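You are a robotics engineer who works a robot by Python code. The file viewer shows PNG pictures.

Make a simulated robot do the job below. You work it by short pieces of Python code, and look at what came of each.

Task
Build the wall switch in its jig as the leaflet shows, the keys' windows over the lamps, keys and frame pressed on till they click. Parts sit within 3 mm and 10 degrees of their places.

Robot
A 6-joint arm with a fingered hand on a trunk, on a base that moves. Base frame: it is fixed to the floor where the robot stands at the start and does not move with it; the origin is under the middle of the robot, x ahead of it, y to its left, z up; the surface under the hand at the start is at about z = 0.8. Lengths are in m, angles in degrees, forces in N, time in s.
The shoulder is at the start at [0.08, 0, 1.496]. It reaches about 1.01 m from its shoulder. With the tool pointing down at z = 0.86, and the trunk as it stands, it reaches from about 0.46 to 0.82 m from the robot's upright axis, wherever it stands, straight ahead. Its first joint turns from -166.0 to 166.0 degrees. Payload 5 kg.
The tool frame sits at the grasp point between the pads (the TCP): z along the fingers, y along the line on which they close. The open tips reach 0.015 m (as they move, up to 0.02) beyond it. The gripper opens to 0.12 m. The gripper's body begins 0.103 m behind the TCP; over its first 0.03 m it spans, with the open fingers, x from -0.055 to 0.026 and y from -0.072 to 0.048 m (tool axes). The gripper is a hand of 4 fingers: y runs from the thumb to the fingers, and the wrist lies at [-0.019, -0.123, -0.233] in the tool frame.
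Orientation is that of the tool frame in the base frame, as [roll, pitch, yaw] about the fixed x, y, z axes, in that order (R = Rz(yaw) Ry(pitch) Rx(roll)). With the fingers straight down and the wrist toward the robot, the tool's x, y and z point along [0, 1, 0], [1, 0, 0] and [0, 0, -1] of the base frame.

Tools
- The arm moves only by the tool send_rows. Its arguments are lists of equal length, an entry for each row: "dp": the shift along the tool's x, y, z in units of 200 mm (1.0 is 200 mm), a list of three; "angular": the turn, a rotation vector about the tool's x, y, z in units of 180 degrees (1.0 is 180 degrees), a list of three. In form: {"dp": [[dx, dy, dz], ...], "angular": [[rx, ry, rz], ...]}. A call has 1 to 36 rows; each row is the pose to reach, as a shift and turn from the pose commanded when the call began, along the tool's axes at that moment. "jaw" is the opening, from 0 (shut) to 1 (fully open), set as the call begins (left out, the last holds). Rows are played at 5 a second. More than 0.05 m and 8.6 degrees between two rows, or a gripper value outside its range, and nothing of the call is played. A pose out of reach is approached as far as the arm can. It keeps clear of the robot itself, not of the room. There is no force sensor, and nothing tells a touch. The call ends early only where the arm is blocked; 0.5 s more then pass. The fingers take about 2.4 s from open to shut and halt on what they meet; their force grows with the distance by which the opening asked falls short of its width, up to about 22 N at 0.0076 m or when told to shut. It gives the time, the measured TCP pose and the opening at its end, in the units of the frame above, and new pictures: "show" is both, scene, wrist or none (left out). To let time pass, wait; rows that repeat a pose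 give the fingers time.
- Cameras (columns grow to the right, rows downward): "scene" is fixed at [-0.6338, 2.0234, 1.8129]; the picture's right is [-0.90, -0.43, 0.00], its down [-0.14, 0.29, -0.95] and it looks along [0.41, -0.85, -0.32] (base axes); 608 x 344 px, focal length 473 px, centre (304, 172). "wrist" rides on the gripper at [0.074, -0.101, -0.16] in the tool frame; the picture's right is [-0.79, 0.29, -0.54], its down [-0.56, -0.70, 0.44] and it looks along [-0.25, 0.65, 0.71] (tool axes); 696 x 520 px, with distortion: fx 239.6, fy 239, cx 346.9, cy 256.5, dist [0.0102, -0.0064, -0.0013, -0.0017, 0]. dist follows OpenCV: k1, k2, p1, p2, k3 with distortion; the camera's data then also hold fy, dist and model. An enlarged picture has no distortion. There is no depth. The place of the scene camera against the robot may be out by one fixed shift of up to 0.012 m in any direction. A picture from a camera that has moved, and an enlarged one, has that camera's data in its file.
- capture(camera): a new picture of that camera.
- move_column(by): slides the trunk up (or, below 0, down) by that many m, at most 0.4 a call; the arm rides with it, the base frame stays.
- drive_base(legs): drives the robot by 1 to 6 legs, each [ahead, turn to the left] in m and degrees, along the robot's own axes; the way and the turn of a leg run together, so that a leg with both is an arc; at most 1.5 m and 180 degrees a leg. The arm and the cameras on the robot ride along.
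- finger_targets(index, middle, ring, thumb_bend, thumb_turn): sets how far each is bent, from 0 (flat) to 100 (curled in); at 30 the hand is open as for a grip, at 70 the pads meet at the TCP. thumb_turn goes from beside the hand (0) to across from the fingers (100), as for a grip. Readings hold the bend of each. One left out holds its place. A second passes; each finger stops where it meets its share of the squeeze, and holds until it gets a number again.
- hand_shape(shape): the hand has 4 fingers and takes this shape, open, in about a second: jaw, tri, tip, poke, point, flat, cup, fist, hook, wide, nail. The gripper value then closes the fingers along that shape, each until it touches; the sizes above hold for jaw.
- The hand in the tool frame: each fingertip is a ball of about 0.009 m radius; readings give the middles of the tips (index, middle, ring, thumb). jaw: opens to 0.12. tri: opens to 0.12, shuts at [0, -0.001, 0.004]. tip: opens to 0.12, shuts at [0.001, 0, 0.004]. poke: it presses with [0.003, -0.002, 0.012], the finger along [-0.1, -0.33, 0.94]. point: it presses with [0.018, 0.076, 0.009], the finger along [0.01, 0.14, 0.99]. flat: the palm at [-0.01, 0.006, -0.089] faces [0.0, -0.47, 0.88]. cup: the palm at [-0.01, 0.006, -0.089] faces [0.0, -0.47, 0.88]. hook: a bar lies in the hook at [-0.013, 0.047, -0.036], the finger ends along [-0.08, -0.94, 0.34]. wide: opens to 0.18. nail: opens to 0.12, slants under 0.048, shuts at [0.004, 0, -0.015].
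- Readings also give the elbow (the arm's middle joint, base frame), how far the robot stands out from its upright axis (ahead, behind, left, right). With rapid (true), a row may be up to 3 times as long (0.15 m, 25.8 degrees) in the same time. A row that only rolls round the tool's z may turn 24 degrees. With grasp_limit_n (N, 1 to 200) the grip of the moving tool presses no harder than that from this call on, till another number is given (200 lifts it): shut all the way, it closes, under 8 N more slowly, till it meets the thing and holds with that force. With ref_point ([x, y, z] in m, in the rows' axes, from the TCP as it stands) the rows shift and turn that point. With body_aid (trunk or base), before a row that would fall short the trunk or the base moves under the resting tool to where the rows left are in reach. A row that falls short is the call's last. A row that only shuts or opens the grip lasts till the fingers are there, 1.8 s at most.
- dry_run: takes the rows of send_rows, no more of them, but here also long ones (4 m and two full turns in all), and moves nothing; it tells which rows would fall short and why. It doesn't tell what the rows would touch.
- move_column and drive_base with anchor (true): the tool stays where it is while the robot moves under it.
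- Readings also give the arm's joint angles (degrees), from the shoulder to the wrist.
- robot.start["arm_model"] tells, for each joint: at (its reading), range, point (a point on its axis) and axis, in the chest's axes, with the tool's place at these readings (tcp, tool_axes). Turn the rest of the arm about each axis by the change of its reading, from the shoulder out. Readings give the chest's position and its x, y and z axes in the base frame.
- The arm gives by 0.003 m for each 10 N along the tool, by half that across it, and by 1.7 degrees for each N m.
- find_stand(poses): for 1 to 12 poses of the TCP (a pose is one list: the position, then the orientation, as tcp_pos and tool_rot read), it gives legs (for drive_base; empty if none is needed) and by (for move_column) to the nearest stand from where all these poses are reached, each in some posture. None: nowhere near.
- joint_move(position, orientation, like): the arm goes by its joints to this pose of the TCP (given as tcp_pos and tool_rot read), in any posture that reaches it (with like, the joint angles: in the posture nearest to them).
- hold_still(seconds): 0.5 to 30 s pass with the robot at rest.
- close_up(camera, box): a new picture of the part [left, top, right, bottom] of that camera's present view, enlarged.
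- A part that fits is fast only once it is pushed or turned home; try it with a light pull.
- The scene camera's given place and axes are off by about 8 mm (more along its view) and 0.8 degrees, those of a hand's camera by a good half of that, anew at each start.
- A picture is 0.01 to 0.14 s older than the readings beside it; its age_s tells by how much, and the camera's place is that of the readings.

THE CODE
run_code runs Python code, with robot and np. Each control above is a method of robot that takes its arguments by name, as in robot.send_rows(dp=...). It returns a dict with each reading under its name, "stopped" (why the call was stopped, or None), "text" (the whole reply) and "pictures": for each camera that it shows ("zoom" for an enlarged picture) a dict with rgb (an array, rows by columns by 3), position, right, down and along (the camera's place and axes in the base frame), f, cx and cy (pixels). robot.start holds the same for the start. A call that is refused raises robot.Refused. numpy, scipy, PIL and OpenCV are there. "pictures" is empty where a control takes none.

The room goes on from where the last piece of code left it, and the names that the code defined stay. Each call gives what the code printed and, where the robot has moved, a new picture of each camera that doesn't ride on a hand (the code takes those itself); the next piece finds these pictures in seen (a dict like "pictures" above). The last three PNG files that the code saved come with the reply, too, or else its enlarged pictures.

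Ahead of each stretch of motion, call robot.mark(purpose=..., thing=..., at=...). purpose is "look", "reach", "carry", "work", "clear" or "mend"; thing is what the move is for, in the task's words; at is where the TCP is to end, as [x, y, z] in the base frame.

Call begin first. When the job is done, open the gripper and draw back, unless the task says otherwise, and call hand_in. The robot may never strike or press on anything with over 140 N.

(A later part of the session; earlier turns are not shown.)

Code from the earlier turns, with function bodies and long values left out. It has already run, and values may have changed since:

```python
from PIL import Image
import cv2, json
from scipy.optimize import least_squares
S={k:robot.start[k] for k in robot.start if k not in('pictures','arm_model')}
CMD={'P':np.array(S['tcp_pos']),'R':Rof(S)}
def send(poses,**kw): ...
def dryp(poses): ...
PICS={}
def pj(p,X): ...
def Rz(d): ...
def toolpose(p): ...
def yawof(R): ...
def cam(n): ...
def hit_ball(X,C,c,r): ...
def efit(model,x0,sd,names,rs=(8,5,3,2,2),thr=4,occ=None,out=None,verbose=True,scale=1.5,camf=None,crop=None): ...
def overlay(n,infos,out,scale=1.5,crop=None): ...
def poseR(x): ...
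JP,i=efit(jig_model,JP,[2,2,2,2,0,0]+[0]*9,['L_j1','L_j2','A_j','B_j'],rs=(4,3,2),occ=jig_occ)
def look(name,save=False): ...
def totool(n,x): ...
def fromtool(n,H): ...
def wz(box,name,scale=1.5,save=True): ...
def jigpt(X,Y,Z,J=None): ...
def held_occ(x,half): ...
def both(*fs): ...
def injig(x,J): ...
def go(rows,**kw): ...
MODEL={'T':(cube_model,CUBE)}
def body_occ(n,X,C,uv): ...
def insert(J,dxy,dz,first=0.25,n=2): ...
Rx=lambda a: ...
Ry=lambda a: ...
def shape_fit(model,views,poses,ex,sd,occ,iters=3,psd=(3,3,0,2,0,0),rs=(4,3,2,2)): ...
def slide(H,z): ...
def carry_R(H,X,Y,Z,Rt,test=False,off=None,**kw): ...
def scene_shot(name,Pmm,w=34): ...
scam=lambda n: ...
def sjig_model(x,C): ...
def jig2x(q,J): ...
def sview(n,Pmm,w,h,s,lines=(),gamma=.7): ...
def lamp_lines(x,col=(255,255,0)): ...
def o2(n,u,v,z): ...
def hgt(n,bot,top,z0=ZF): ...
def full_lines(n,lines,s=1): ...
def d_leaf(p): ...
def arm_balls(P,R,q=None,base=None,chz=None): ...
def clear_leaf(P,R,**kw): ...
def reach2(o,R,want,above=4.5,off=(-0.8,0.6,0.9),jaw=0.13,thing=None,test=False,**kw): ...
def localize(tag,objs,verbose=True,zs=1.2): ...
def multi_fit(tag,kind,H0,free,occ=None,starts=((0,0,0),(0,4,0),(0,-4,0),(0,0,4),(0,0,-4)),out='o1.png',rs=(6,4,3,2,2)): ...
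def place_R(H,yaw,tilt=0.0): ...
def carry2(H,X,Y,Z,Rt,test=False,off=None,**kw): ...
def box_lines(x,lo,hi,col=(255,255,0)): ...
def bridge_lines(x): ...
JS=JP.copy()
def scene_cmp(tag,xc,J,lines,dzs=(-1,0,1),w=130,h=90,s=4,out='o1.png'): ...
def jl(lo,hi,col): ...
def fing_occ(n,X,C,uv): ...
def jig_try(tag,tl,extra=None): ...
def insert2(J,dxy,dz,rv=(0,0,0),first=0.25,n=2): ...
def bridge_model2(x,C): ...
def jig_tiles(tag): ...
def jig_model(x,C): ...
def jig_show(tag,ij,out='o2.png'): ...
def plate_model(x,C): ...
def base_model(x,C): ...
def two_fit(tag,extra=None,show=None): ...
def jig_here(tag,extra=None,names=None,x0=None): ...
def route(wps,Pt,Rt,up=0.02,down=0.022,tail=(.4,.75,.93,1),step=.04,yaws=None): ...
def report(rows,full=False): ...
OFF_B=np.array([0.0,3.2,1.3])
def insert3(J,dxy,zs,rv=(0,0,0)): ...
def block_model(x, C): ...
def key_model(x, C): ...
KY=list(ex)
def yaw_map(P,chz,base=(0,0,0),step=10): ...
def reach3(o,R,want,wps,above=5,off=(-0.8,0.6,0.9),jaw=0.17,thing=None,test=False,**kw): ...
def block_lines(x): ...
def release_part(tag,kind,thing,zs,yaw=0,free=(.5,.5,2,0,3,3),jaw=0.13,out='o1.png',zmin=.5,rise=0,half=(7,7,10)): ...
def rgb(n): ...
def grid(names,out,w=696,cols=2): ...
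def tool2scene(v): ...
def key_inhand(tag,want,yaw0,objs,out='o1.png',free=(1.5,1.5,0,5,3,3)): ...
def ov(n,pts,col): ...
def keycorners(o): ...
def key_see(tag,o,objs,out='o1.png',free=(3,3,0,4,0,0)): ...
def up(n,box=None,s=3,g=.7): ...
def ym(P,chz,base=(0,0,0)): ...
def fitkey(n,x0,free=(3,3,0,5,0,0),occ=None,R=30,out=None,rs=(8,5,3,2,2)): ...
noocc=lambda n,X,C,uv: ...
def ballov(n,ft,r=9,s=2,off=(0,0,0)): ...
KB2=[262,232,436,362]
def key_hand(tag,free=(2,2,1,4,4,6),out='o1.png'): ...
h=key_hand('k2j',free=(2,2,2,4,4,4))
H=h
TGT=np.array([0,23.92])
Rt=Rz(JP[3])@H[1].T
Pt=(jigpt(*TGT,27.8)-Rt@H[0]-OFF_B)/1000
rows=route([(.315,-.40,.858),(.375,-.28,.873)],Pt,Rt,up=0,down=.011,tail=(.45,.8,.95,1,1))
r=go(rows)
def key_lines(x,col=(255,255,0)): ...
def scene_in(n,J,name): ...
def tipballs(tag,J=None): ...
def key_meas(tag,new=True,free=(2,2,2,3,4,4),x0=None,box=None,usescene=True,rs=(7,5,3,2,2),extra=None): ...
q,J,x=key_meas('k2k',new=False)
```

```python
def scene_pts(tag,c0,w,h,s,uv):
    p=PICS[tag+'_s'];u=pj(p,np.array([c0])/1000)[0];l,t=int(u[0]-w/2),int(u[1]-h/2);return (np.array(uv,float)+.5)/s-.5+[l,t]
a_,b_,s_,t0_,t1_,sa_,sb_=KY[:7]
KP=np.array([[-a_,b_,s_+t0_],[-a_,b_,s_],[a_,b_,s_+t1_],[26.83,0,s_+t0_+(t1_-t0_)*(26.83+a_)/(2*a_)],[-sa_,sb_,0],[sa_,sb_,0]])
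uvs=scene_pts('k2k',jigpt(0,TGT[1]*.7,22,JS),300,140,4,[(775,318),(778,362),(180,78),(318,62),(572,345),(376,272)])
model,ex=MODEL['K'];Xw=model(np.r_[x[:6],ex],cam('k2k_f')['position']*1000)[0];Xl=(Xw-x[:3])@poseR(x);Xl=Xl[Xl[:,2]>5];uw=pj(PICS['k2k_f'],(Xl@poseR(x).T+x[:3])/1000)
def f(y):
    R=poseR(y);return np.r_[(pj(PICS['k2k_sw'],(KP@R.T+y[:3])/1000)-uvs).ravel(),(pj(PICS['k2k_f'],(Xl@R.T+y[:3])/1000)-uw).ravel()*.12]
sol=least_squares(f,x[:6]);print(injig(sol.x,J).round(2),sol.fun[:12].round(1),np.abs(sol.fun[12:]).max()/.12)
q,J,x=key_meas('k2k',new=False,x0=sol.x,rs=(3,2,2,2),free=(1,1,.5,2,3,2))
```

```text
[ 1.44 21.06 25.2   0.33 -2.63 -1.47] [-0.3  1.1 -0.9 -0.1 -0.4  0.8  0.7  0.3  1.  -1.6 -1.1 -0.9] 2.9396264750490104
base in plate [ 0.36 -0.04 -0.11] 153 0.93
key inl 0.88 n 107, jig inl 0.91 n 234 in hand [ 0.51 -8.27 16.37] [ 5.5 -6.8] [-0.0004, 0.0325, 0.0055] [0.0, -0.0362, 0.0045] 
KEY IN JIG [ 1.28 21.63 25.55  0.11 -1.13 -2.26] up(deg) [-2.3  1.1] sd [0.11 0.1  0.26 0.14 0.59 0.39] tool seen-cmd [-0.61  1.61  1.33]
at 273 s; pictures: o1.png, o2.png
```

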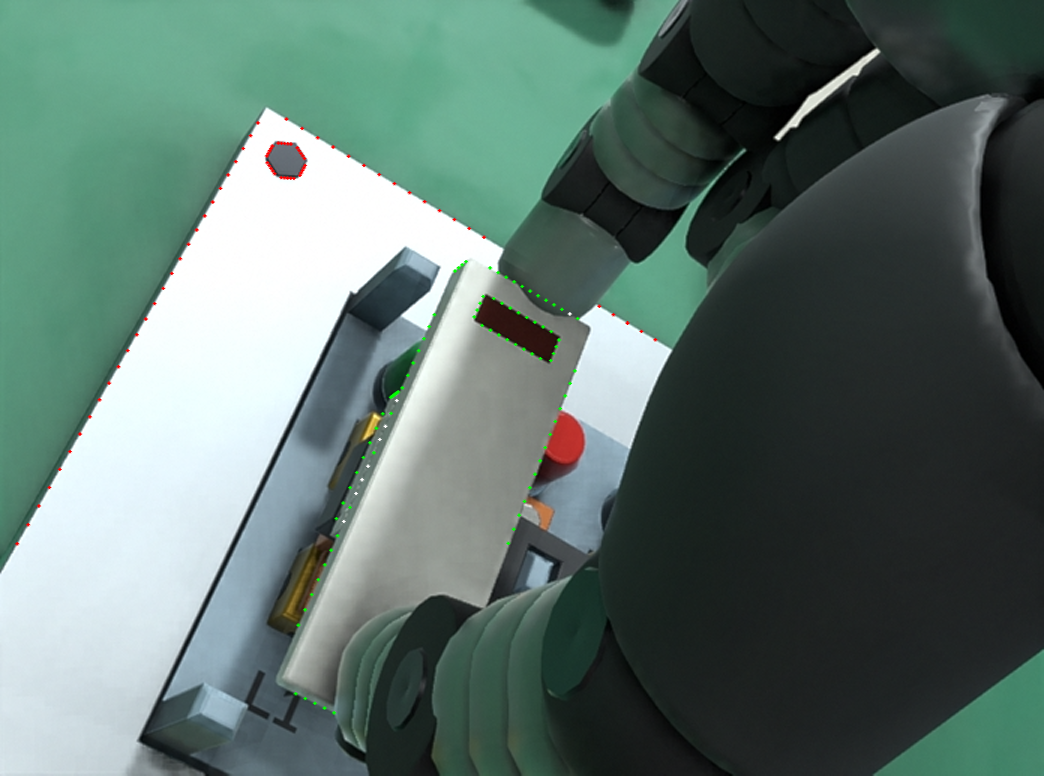

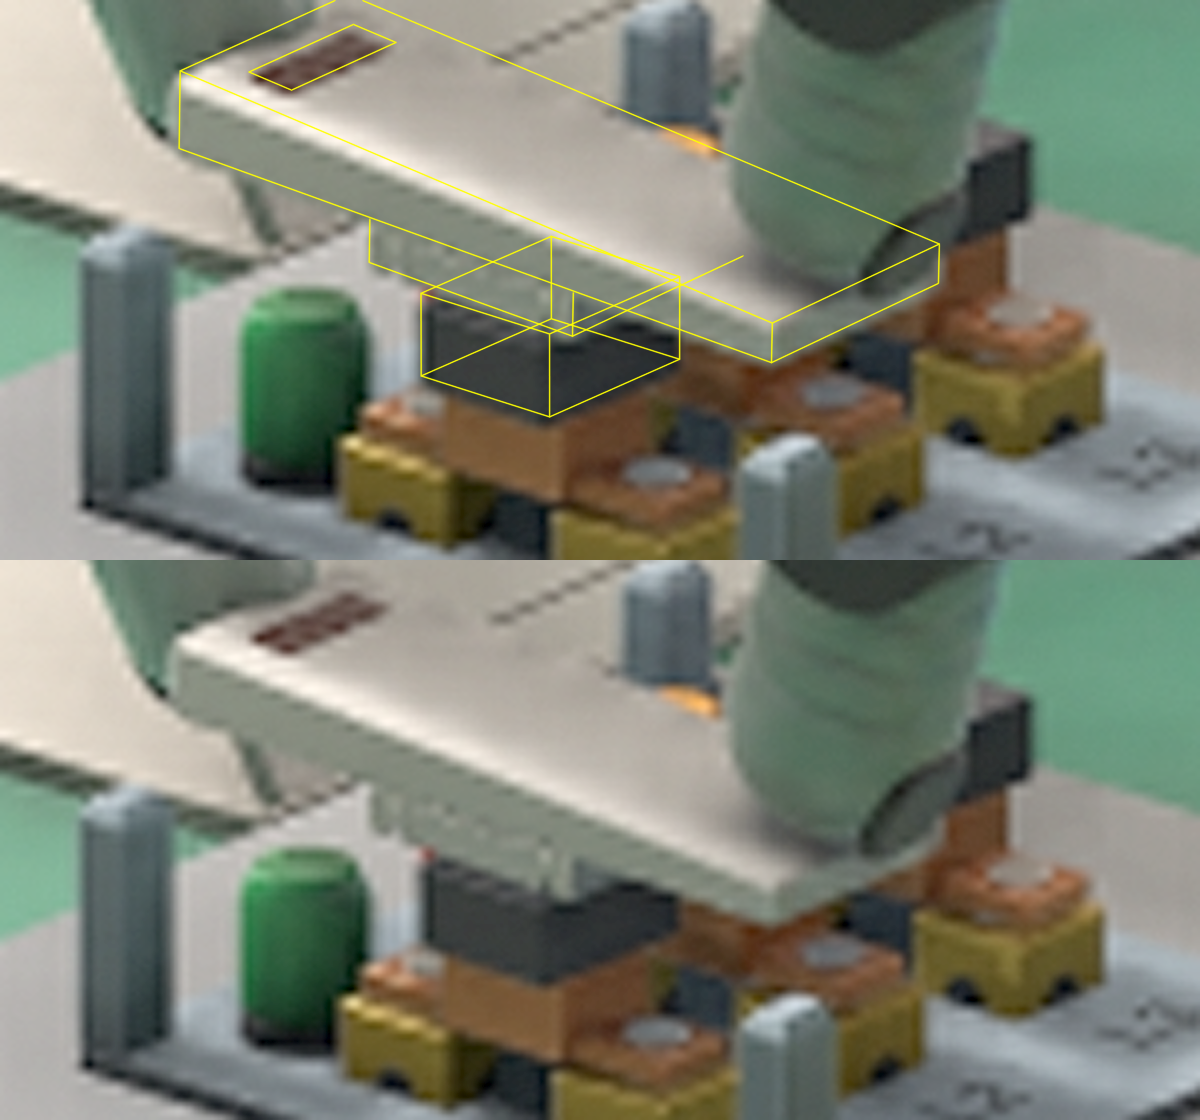

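```python
H=totool('k2k_f',x);robot.mark(purpose='carry',thing='key',at=(CMD['P']-[0,0,.005]).tolist())
r=insert3(J,(-1.3,2.3),[-.3,-.2,.9,2.4,3.6,3.6],rv=(1.0,2.2,-.1));print(r['stopped'],((r['tcp_pos']-CMD['P'])*1000).round(1))
q,J,x=key_meas('k2l',rs=(4,3,2,2),free=(1,1,.7,2,3,2))
```

```text
None [-1.3  1.6  1.2]
actual [ 0.4315 -0.1684  0.8548] yaw -14.93 tilt [-5.22  7.1 ] | off cmd mm [-0.02  0.89  1.49] [-0.19 -0.11  0.08] gap 0.0487
base in plate [ 0.33  0.01 -0.1 ] 117 0.88
key inl 0.72 n 115, jig inl 0.91 n 235 in hand [-0.01 -7.87 16.9 ] [ 6.6 -7.9] [-0.0004, 0.0325, 0.0055] [0.0, -0.0362, 0.0045] 
KEY IN JIG [ 0.23 24.19 21.17 -0.11 -1.15 -1.19] up(deg) [-1.2  1.2] sd [0.08 0.09 0.17 0.15 0.6  0.31] tool seen-cmd [-0.5   2.31  1.17]
at 274 s; pictures: scene, o1.png, o2.png
```

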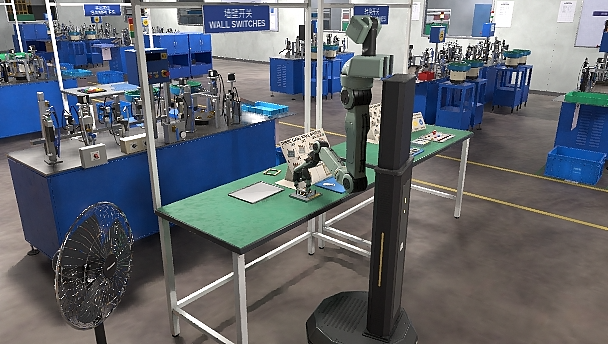

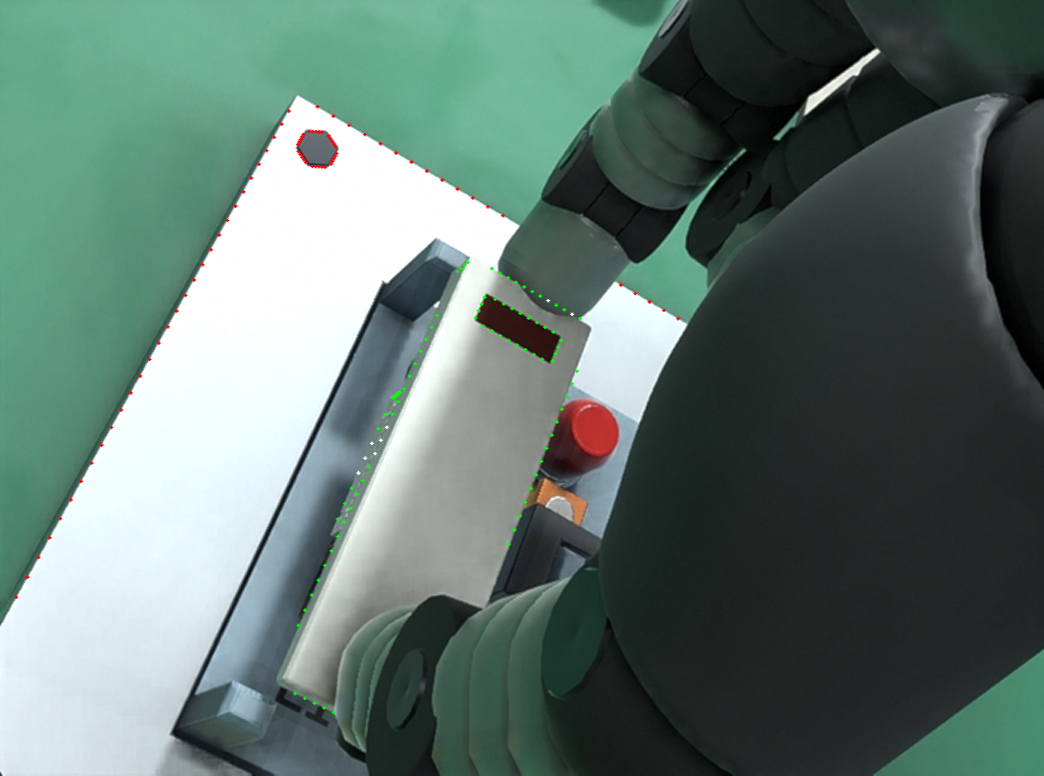

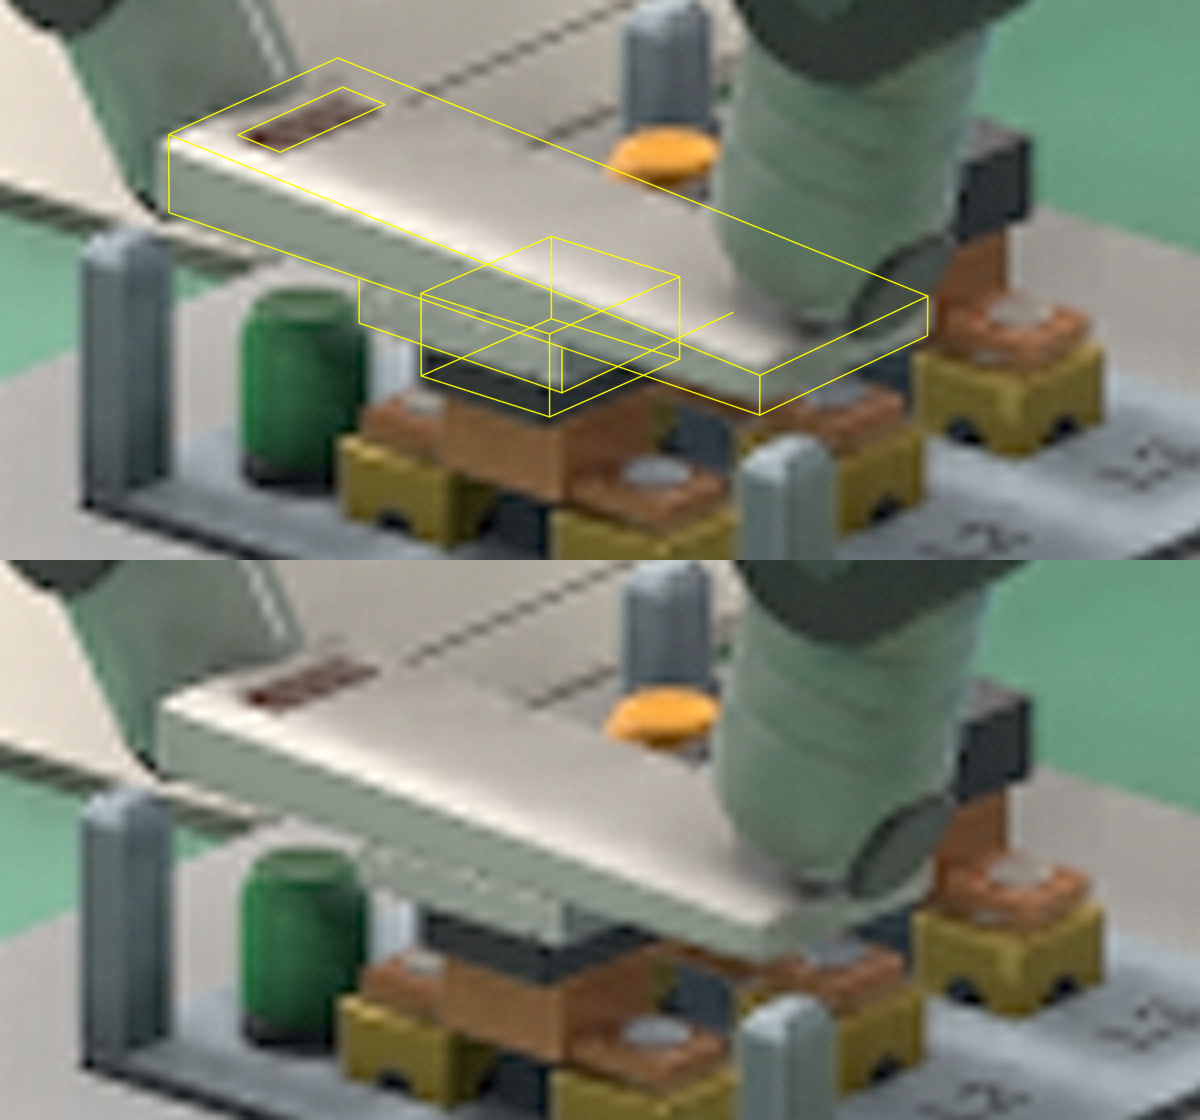

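```python
def track(n0,n1,Pmm,w=14,h=10,R=14):
    """shift of a scene patch, as (right, up) in mm"""
    a=rgb(n0).astype(np.float32);b=rgb(n1).astype(np.float32);p=PICS[n0];u=pj(p,np.array([Pmm])/1000)[0];v=pj(PICS[n1],np.array([Pmm])/1000)[0];s=5
    A=cv2.resize(cv2.getRectSubPix(a,(2*w+1,2*h+1),(float(u[0]),float(u[1]))),None,fx=s,fy=s,interpolation=cv2.INTER_CUBIC)
    B=cv2.resize(cv2.getRectSubPix(b,(2*(w+R)+1,2*(h+R)+1),(float(v[0]),float(v[1]))),None,fx=s,fy=s,interpolation=cv2.INTER_CUBIC)
    m=cv2.matchTemplate(B,A,cv2.TM_CCOEFF_NORMED);_,mx,_,l=cv2.minMaxLoc(m);k=np.linalg.norm(pj(p,(np.array([Pmm])+[0,0,1])/1000)[0]-u)
    return np.array([(l[0]/s-R)/k,-(l[1]/s-R)/k,mx]).round(2)
def ktrack(n0,n1,z=21.7):
    Y=TGT[1]
    for nm,v,w,h in(('window',(26.8,Y,z+11),20,8),('win corner',(30,Y+11.2,z+7),10,10),('socket corner',(-11.5,Y+11.4,z+1.5),12,7),('thin corner',(-33.5,Y+11.2,z+5.5),16,7),('post',(37,36.5,20),14,12),('post2',(-37,-36.5,20),14,12)):
        print('  ',nm,track(n0,n1,jigpt(*v,JS),w,h),end='')
    print()
robot.mark(purpose='work',thing='key',at=(CMD['P']-[0,0,.005]).tolist())
z0=S['tcp_pos'][2];r=insert3(J,(-0.1,-.1),[1,2,2.6,2.6]);print(r['stopped'],((r['tcp_pos']-CMD['P'])*1000).round(1),r['fingertips'][0],r['fingertips'][3])
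look('k2m');scene_shot('k2m_s',jigpt(0,TGT[1]/2,25),w=36);ktrack('k2l_s','k2m_s')
c0=jigpt(0,TGT[1]*.7,22,JS);Image.fromarray(np.vstack([sview('k2l_s',c0,300,140,4,[]),sview('k2m_s',c0,300,140,4,[])])).save('o2.png')
```

```text
None [-0.4  0.2  2.5] [-0.0004, 0.0325, 0.0055] [-0.0008, -0.0371, 0.004]
actual [ 0.4317 -0.1689  0.8532] yaw -14.75 tilt [-5.18  6.95] | off cmd mm [0.28 0.45 2.45] [-0.33 -0.18  0.28] gap 0.0487
   window [ 0.22 -0.97  0.99]   win corner [ 0.89 -1.12  0.93]   socket corner [ 0.22 -0.96  0.99]   thin corner [ 0.51 -1.03  0.95]   post [-0.07 -0.07  0.86]   post2 [ 0. -0.  1.]
at 275 s; pictures: scene, o2.png
```

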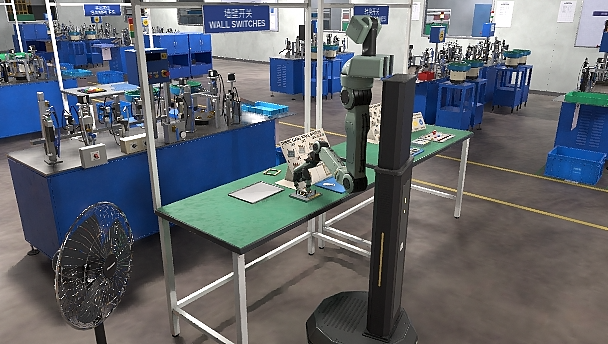

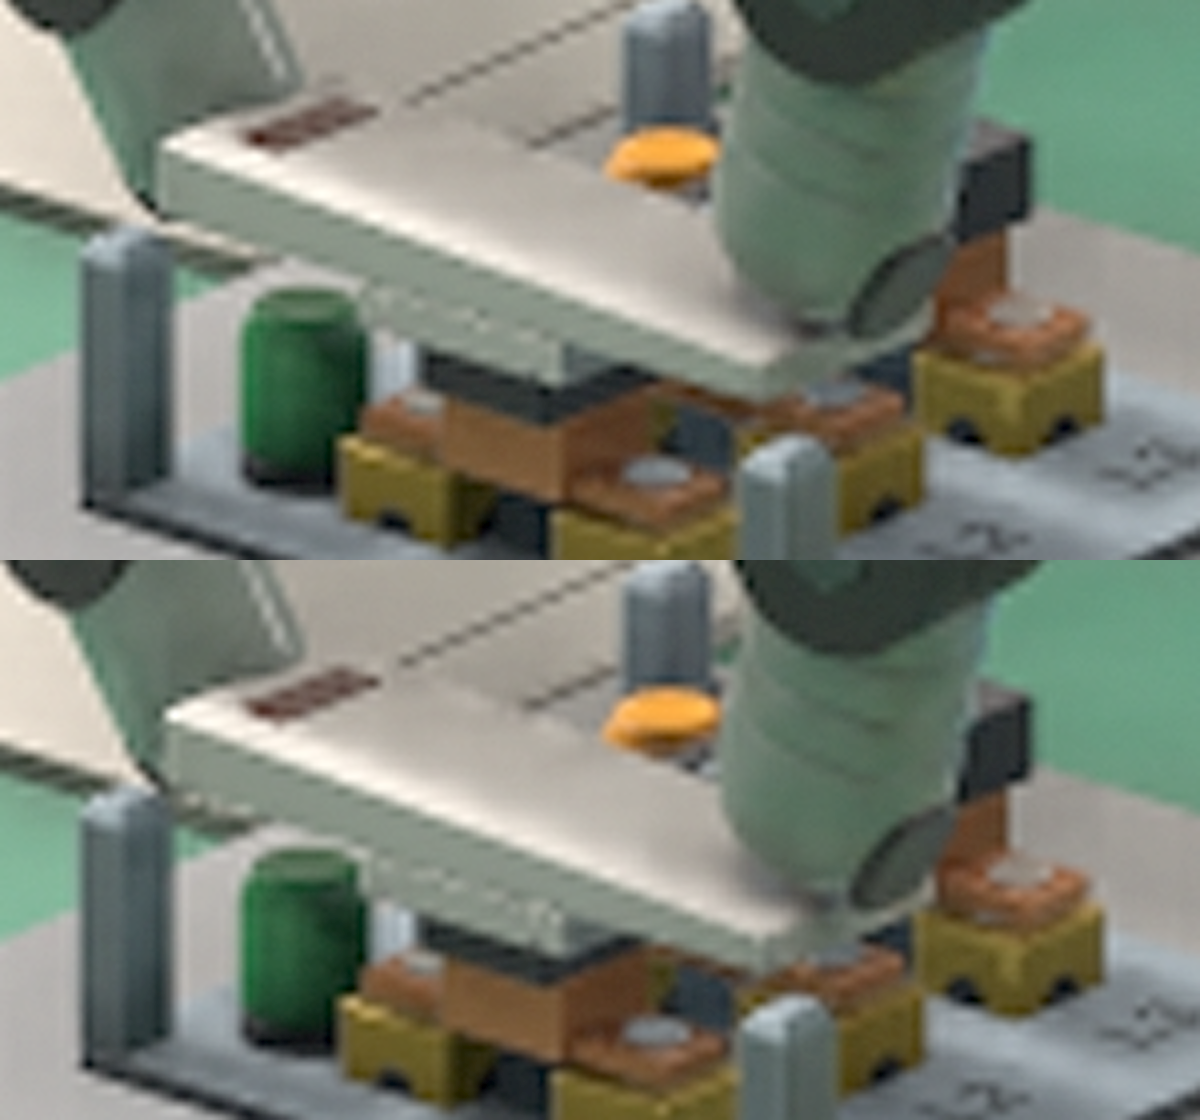

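```python
r=insert3(J,(0,0),[1.5,3,3.5,3.5]);print(r['stopped'],((r['tcp_pos']-CMD['P'])*1000).round(1),r['fingertips'][0],r['fingertips'][3],r['text'][:300])
look('k2n');scene_shot('k2n_s',jigpt(0,TGT[1]/2,25),w=36);ktrack('k2m_s','k2n_s',20.7)
Image.fromarray(np.vstack([sview('k2m_s',c0,300,140,4,[]),sview('k2n_s',c0,300,140,4,[])])).save('o2.png')
```

```text
None [0.4 0.9 5.2] [-0.0004, 0.0325, 0.0055] [-0.0008, -0.0371, 0.004] t: 275.6
tcp_pos: [0.4318, -0.1684, 0.8524]
tool_rot: [-173.1, -5.5, 74.4]
finger_gap: 0.049
shape: tip
bend: [54.0, 100.0, 100.0, 52.0, 100.0]
fingertips: [[-0.0004, 0.0325, 0.0055], [-0.0101, -0.0031, -0.0695], [-0.0337, -0.0054, -0.078], [-0.0008, -0.0371, 0.004]]
joint angles: [36.4, -8.4, 0.0, 
actual [ 0.4319 -0.1687  0.854 ] yaw -14.93 tilt [-5.25  6.99] | off cmd mm [0.45 0.63 6.81] [-0.3  -0.08  0.1 ] gap 0.049
   window [-0.15 -0.    0.99]   win corner [ 2.23 -0.89  0.99]   socket corner [-0.07 -0.15  0.99]   thin corner [-0.07 -0.22  0.99]   post [-0.15 -0.07  0.96]   post2 [ 0. -0.  1.]
at 276 s; pictures: scene, o2.png
```

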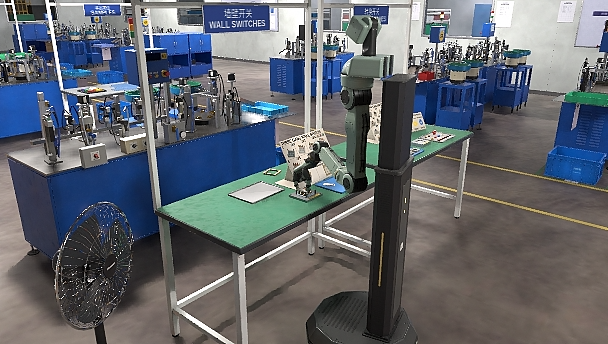

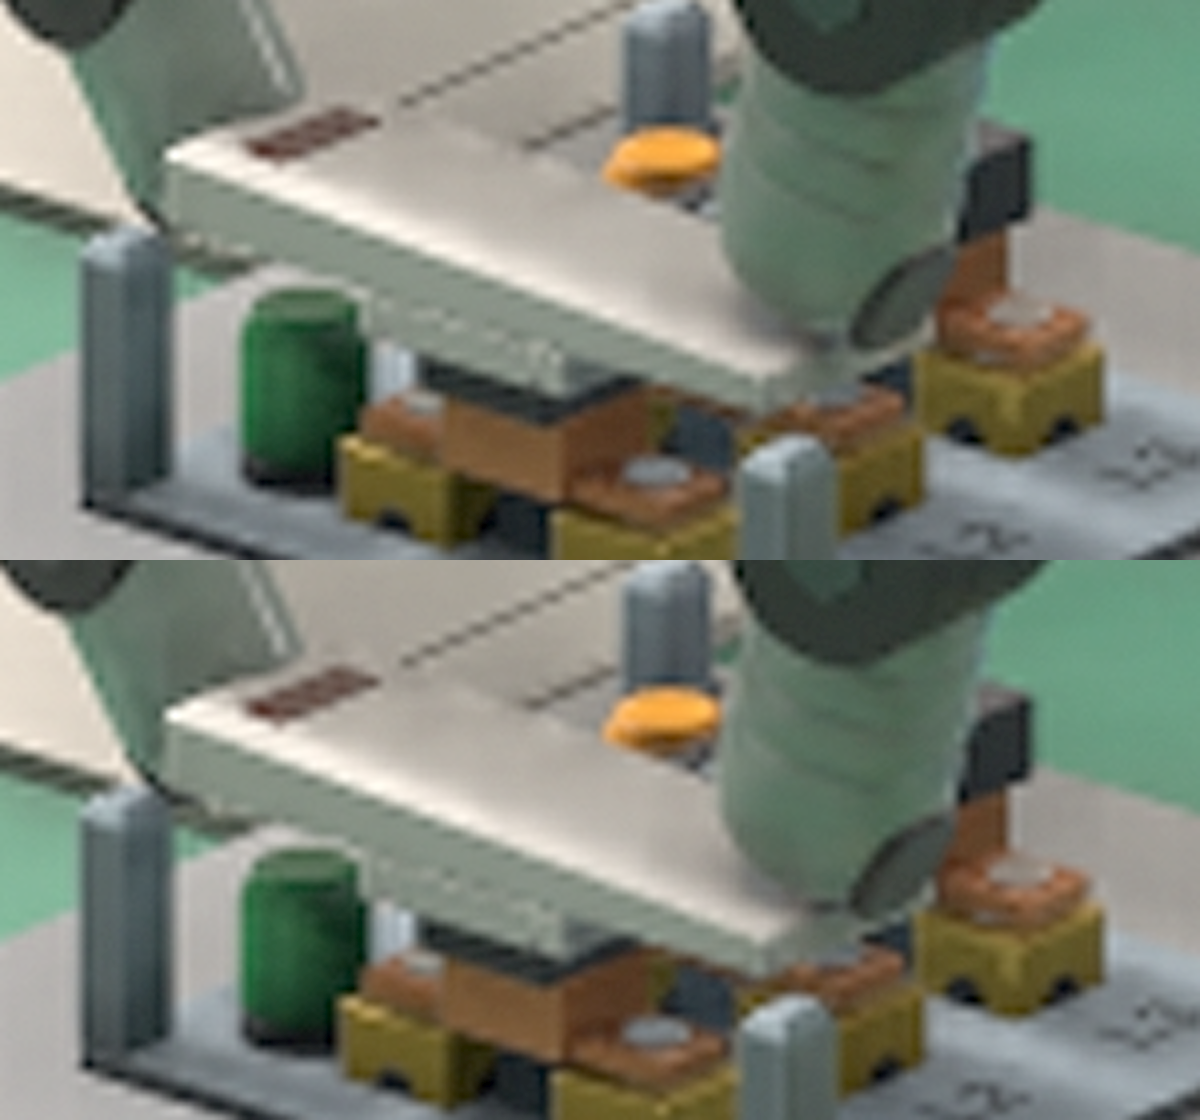

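```python
print(S.get('chest'),[k for k in S])
r=insert3(J,(0,0),[1.5,3,3.5,3.5]);print(r['stopped'],((r['tcp_pos']-CMD['P'])*1000).round(1),r['fingertips'][0],r['fingertips'][3])
look('k2o');scene_shot('k2o_s',jigpt(0,TGT[1]/2,25),w=36);ktrack('k2n_s','k2o_s',20.6)
Image.fromarray(np.vstack([sview('k2n_s',c0,300,140,4,[]),sview('k2o_s',c0,300,140,4,[])])).save('o2.png')
```

```text
None ['stopped', 'text', 't', 'tcp_pos', 'tool_rot', 'finger_gap', 'shape', 'bend', 'fingertips', 'joint angles', 'elbow', 'trunk travel left (down, up)', 'robot x, y, heading', 'stands out', 'chest position', 'chest axes', "joints allow a turn about the tool's z of"]
None [0.8 1.  8.3] [-0.0001, 0.031, 0.0053] [-0.0005, -0.0387, 0.0039]
actual [ 0.4324 -0.1693  0.8522] yaw -14.92 tilt [-5.24  7.  ] | off cmd mm [1.01 0.06 8.51] [-0.3  -0.1   0.11] gap 0.0496
   window [-0.07 -0.    0.99]   win corner [ 0.   -0.    0.99]   socket corner [ 0. -0.  1.]   thin corner [-0.07 -0.07  0.99]   post [-0.07 -0.07  0.99]   post2 [ 0. -0.  1.]
at 277 s; pictures: scene, o2.png
```

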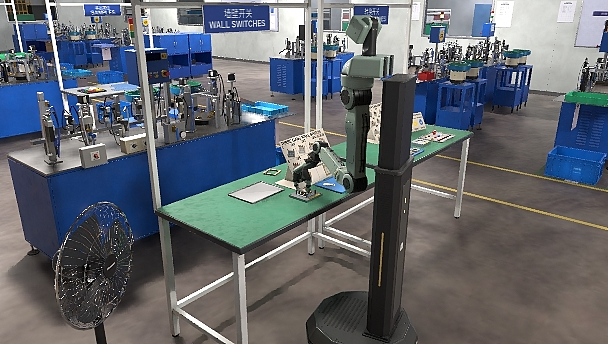

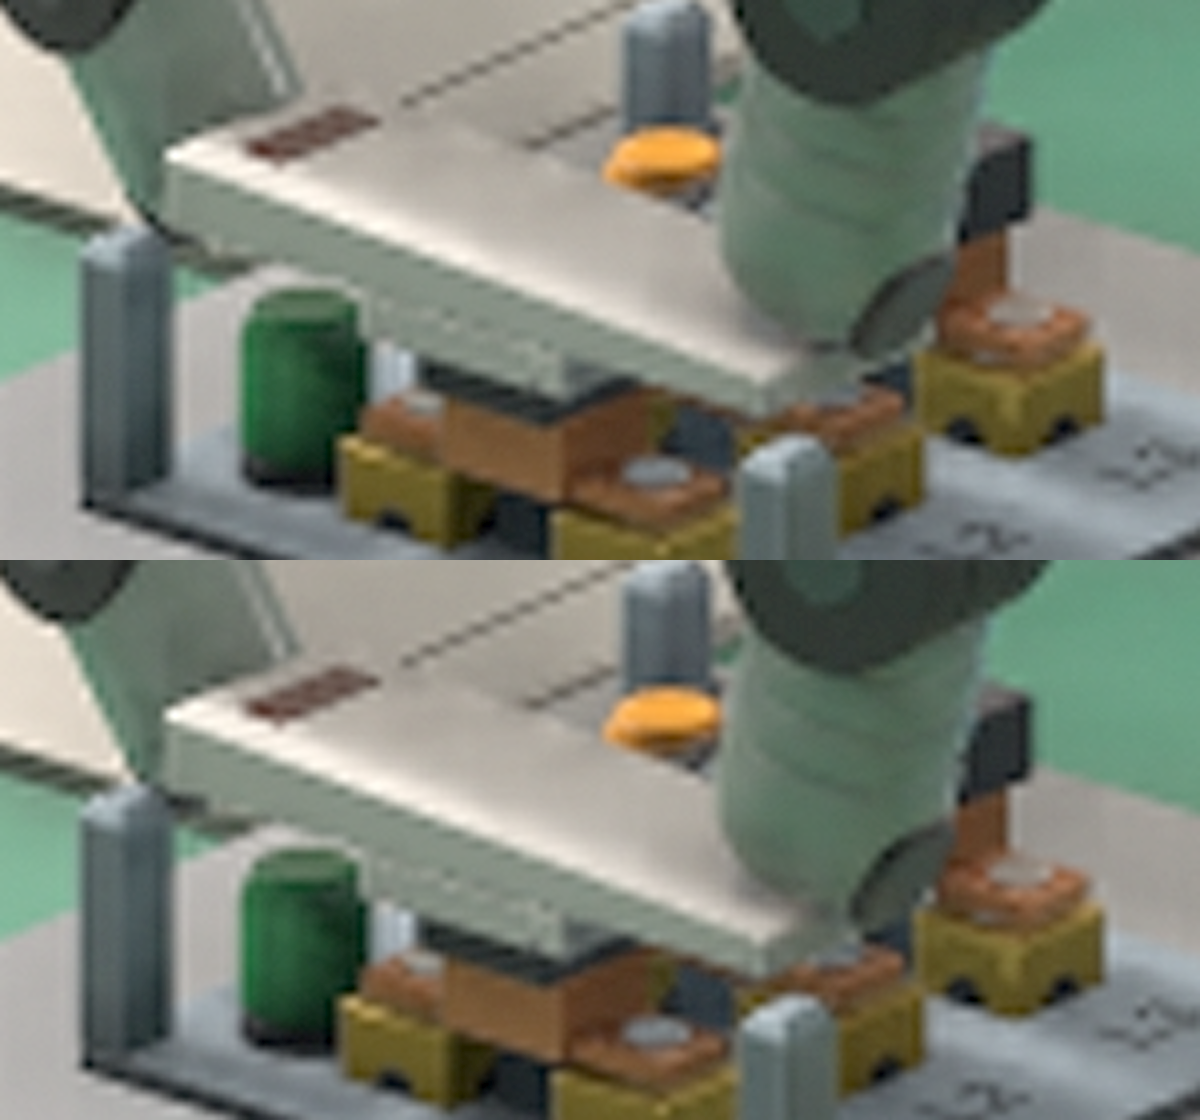

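```python
robot.mark(purpose='work',thing='key',at=(CMD['P']+[0,0,.011]).tolist())
r=insert3(J,(0,0),[-4,-8,-10,-11.1,-11.1]);print(r['stopped'],((r['tcp_pos']-CMD['P'])*1000).round(1),r['fingertips'][0],r['fingertips'][3])
look('k2p');scene_shot('k2p_s',jigpt(0,TGT[1]/2,25),w=36);ktrack('k2o_s','k2p_s',20.6)
Image.fromarray(np.vstack([sview('k2o_s',c0,300,140,4,[]),sview('k2p_s',c0,300,140,4,[])])).save('o2.png')
```

```text
None [ 0.2 -0.  -1.3] [-0.0004, 0.0331, 0.0057] [-0.0012, -0.0385, 0.0049]
actual [ 0.4314 -0.1685  0.8554] yaw -14.88 tilt [-5.2   7.08] | off cmd mm [-0.07  0.85  0.54] [-0.21 -0.13  0.13] gap 0.049
   window [-0.52  0.45  0.94]   win corner [ 5.21 -1.56  0.91]   socket corner [-0.07  1.18  0.98]   thin corner [-0.37  1.91  0.97]   post [-0.52 -0.07  0.84]   post2 [-0.3   1.8   0.96]
at 278 s; pictures: scene, o2.png
```

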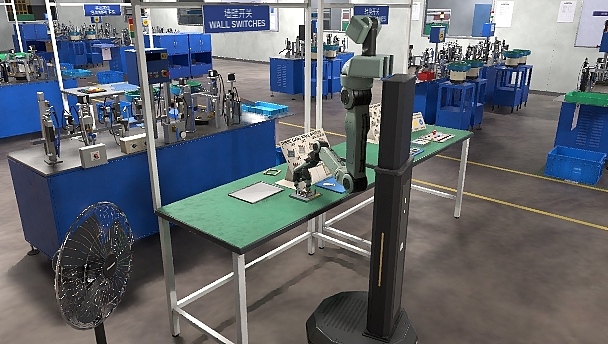

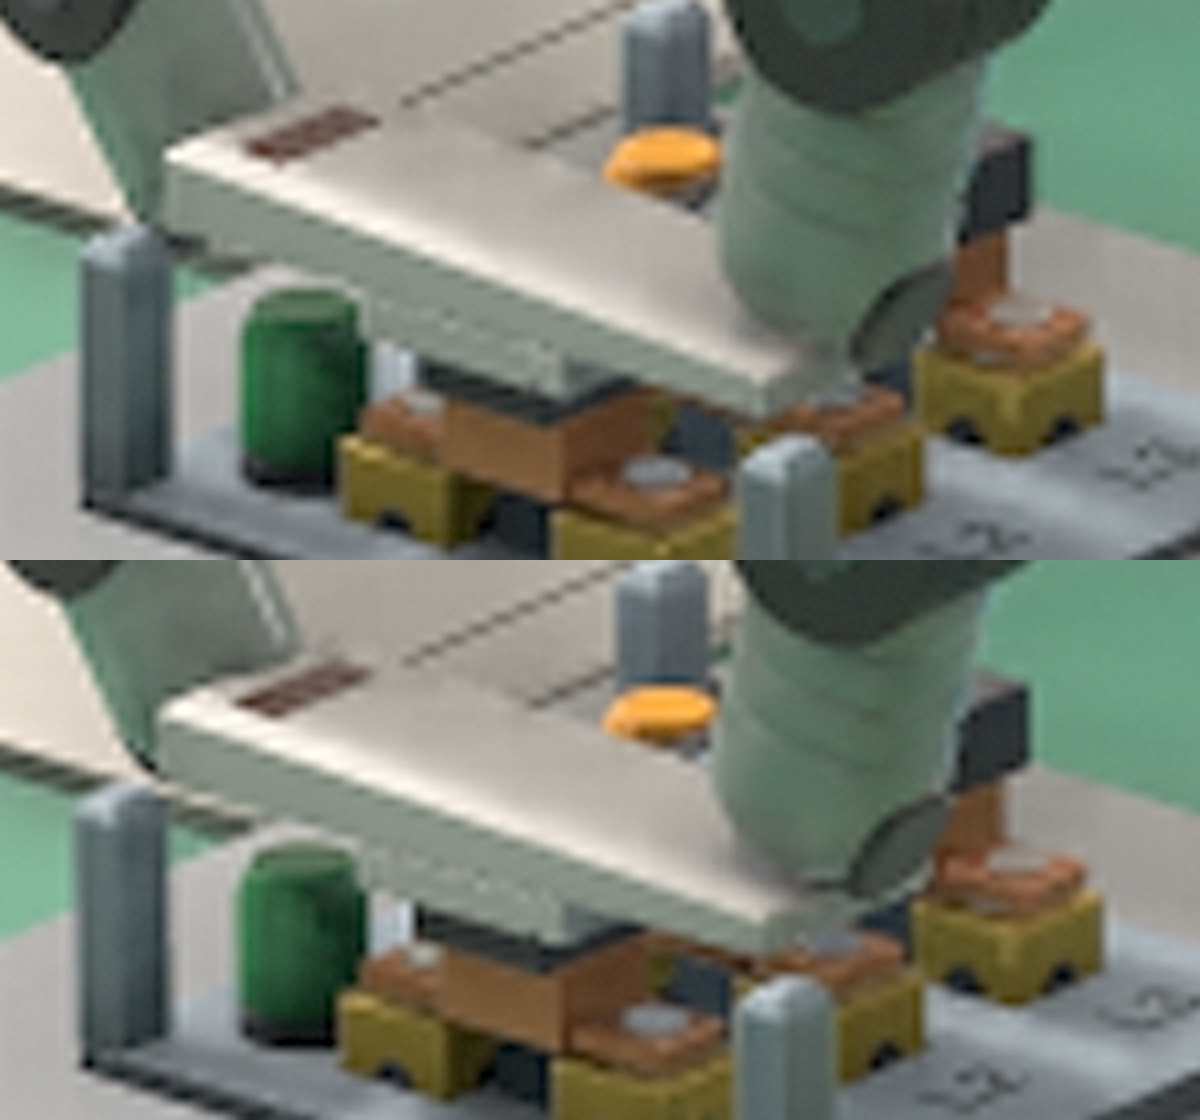

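```python
def ball_lines(P,R,c,r,pos,col):
    c=P+R@np.array(c)/1000;w=c-pos;w/=np.linalg.norm(w);a=np.cross(w,[0,0,1]);a/=np.linalg.norm(a);b=np.cross(w,a);t=np.linspace(0,2*np.pi,40)[:,None]
    return (c+r/1000*(np.cos(t)*a+np.sin(t)*b),col)
P,R=toolpose(PICS['k2k']);pos=PICS['k2k_sw']['position'];ft=np.array(PICS['k2k']['ft'])*1000;print(ft)
L=[ball_lines(P,R,ft[0],9,pos,(255,0,0)),ball_lines(P,R,ft[3],9,pos,(255,0,0)),ball_lines(P,R,ft[0]+[1.2,-2,0],9,pos,(0,255,255)),ball_lines(P,R,ft[3]+[1.2,-2,0],9,pos,(0,255,255))]
Image.fromarray(sview('k2k_sw',P*1000+[0,0,5],300,150,4,L)).save('o1.png')
Image.fromarray(ballov('k2k_f',ft[[0,3]]/1000,s=2,off=(1.2,-2,0))).save('o2.png')
```

```text
[[ -0.4  32.5   5.5]
 [-10.1  -3.1 -69.5]
 [-33.7  -5.4 -78. ]
 [  0.  -36.2   4.5]]
at 278 s; pictures: o1.png, o2.png
```

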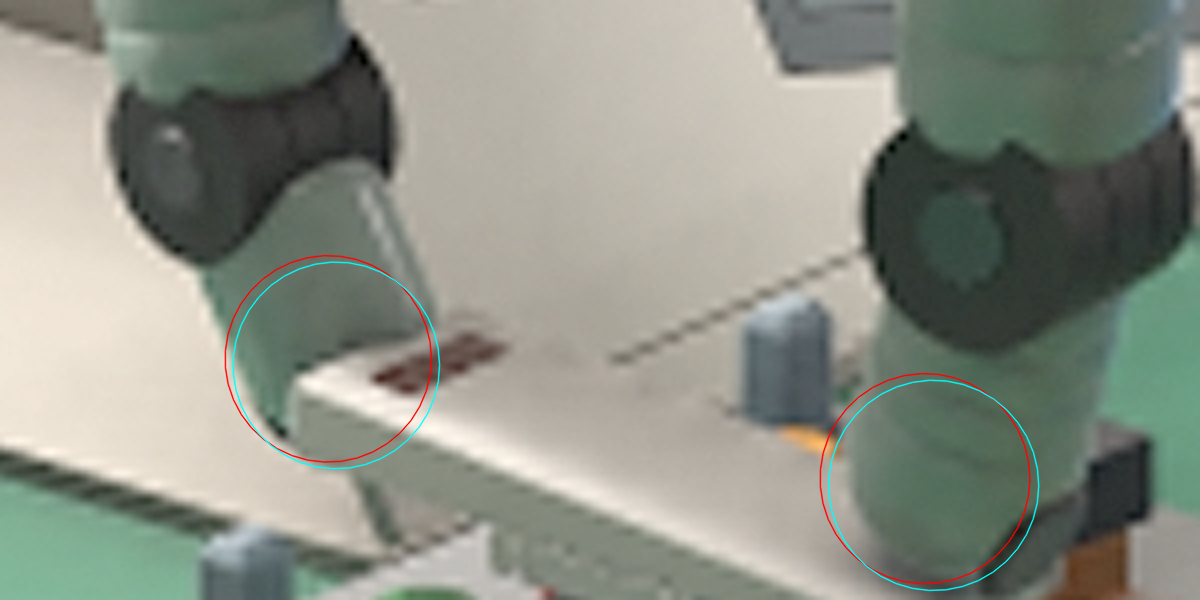

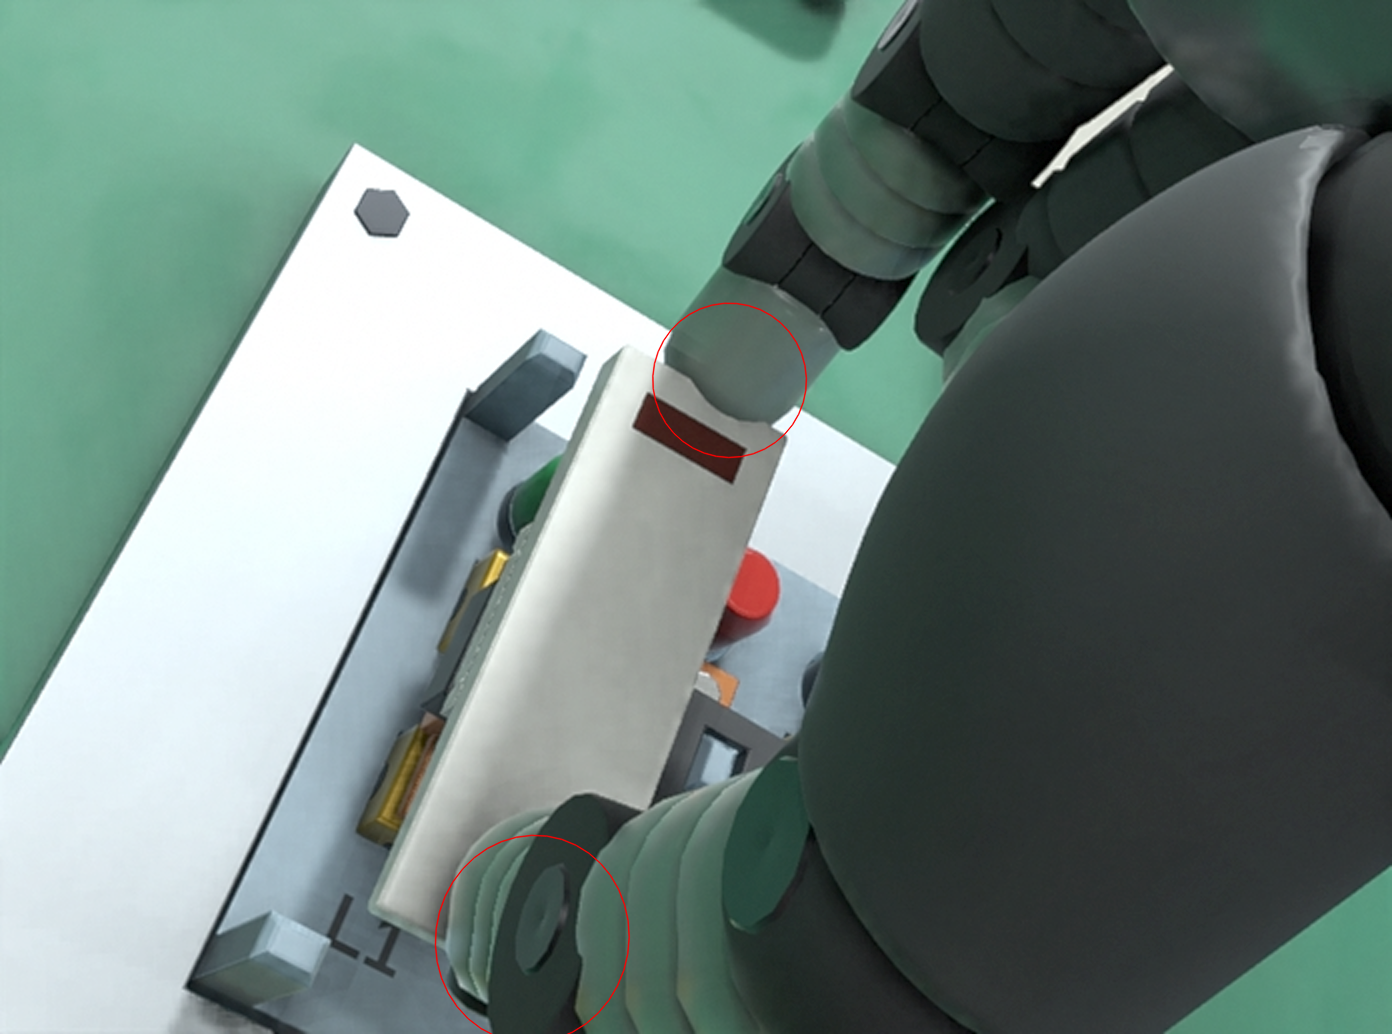

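```python
robot.mark(purpose='clear',thing='key',at=(CMD['P']+[0,0,.025]).tolist())
r=insert3(J,(0,0),[1.8,3.2,3.2])
P0=CMD['P'].copy();R0=CMD['R'].copy();Pm=P0+R0@np.array([0,-.003,0])
r=send([(P0,R0),(P0+[0,0,.001],R0),(Pm+[0,0,.004],R0),(Pm+[0,0,.014],R0),(Pm+[0,0,.027],R0)],jaw=.66);print(r['finger_gap'],r['fingertips'][0],r['fingertips'][3])
look('k2q');wz([240,225,414,355],'k2q_f',save=False);scene_shot('k2q_s',jigpt(0,TGT[1]/2,25),w=36);ktrack('k2o_s','k2q_s',20.6)
q,J,x=key_meas('k2q',new=False,x0=np.r_[jigpt(0,23.92,20.6),JP[3],0,0],rs=(6,4,3,2,2),free=(1.5,1.5,.7,2,2,2))
```

```text
0.0821 [0.0002, 0.0495, 0.0048] [-0.0001, -0.0501, 0.0036]
actual [ 0.4286 -0.1671  0.88  ] yaw -14.82 tilt [-5.19  7.09] | off cmd mm [0.06 1.5  0.97] [-0.2  -0.15  0.2 ] gap 0.0821
   window [-0.15 -0.07  0.93]   win corner [ 5.21 -2.01  0.98]   socket corner [ 0.   -0.07  0.99]   thin corner [ 0.51 -0.    0.93]   post [-0.15 -0.3   0.86]   post2 [ 0.   -0.15  0.95]
base in plate [ 0.33  0.2  -0.07] 99 0.98
key inl 0.79 n 130, jig inl 0.93 n 263 in hand [-2.1  -1.75 42.69] [ 3.7 -8.6] [0.0002, 0.0495, 0.0048] [-0.0001, -0.0501, 0.0036] 
KEY IN JIG [ 0.28 23.83 19.61  1.58  1.65 -1.99] up(deg) [-1.9 -1.7] sd [0.06 0.08 0.12 0.15 0.53 0.21] tool seen-cmd [-0.6   1.66  0.35]
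at 281 s; pictures: scene, o1.png, o2.png
```

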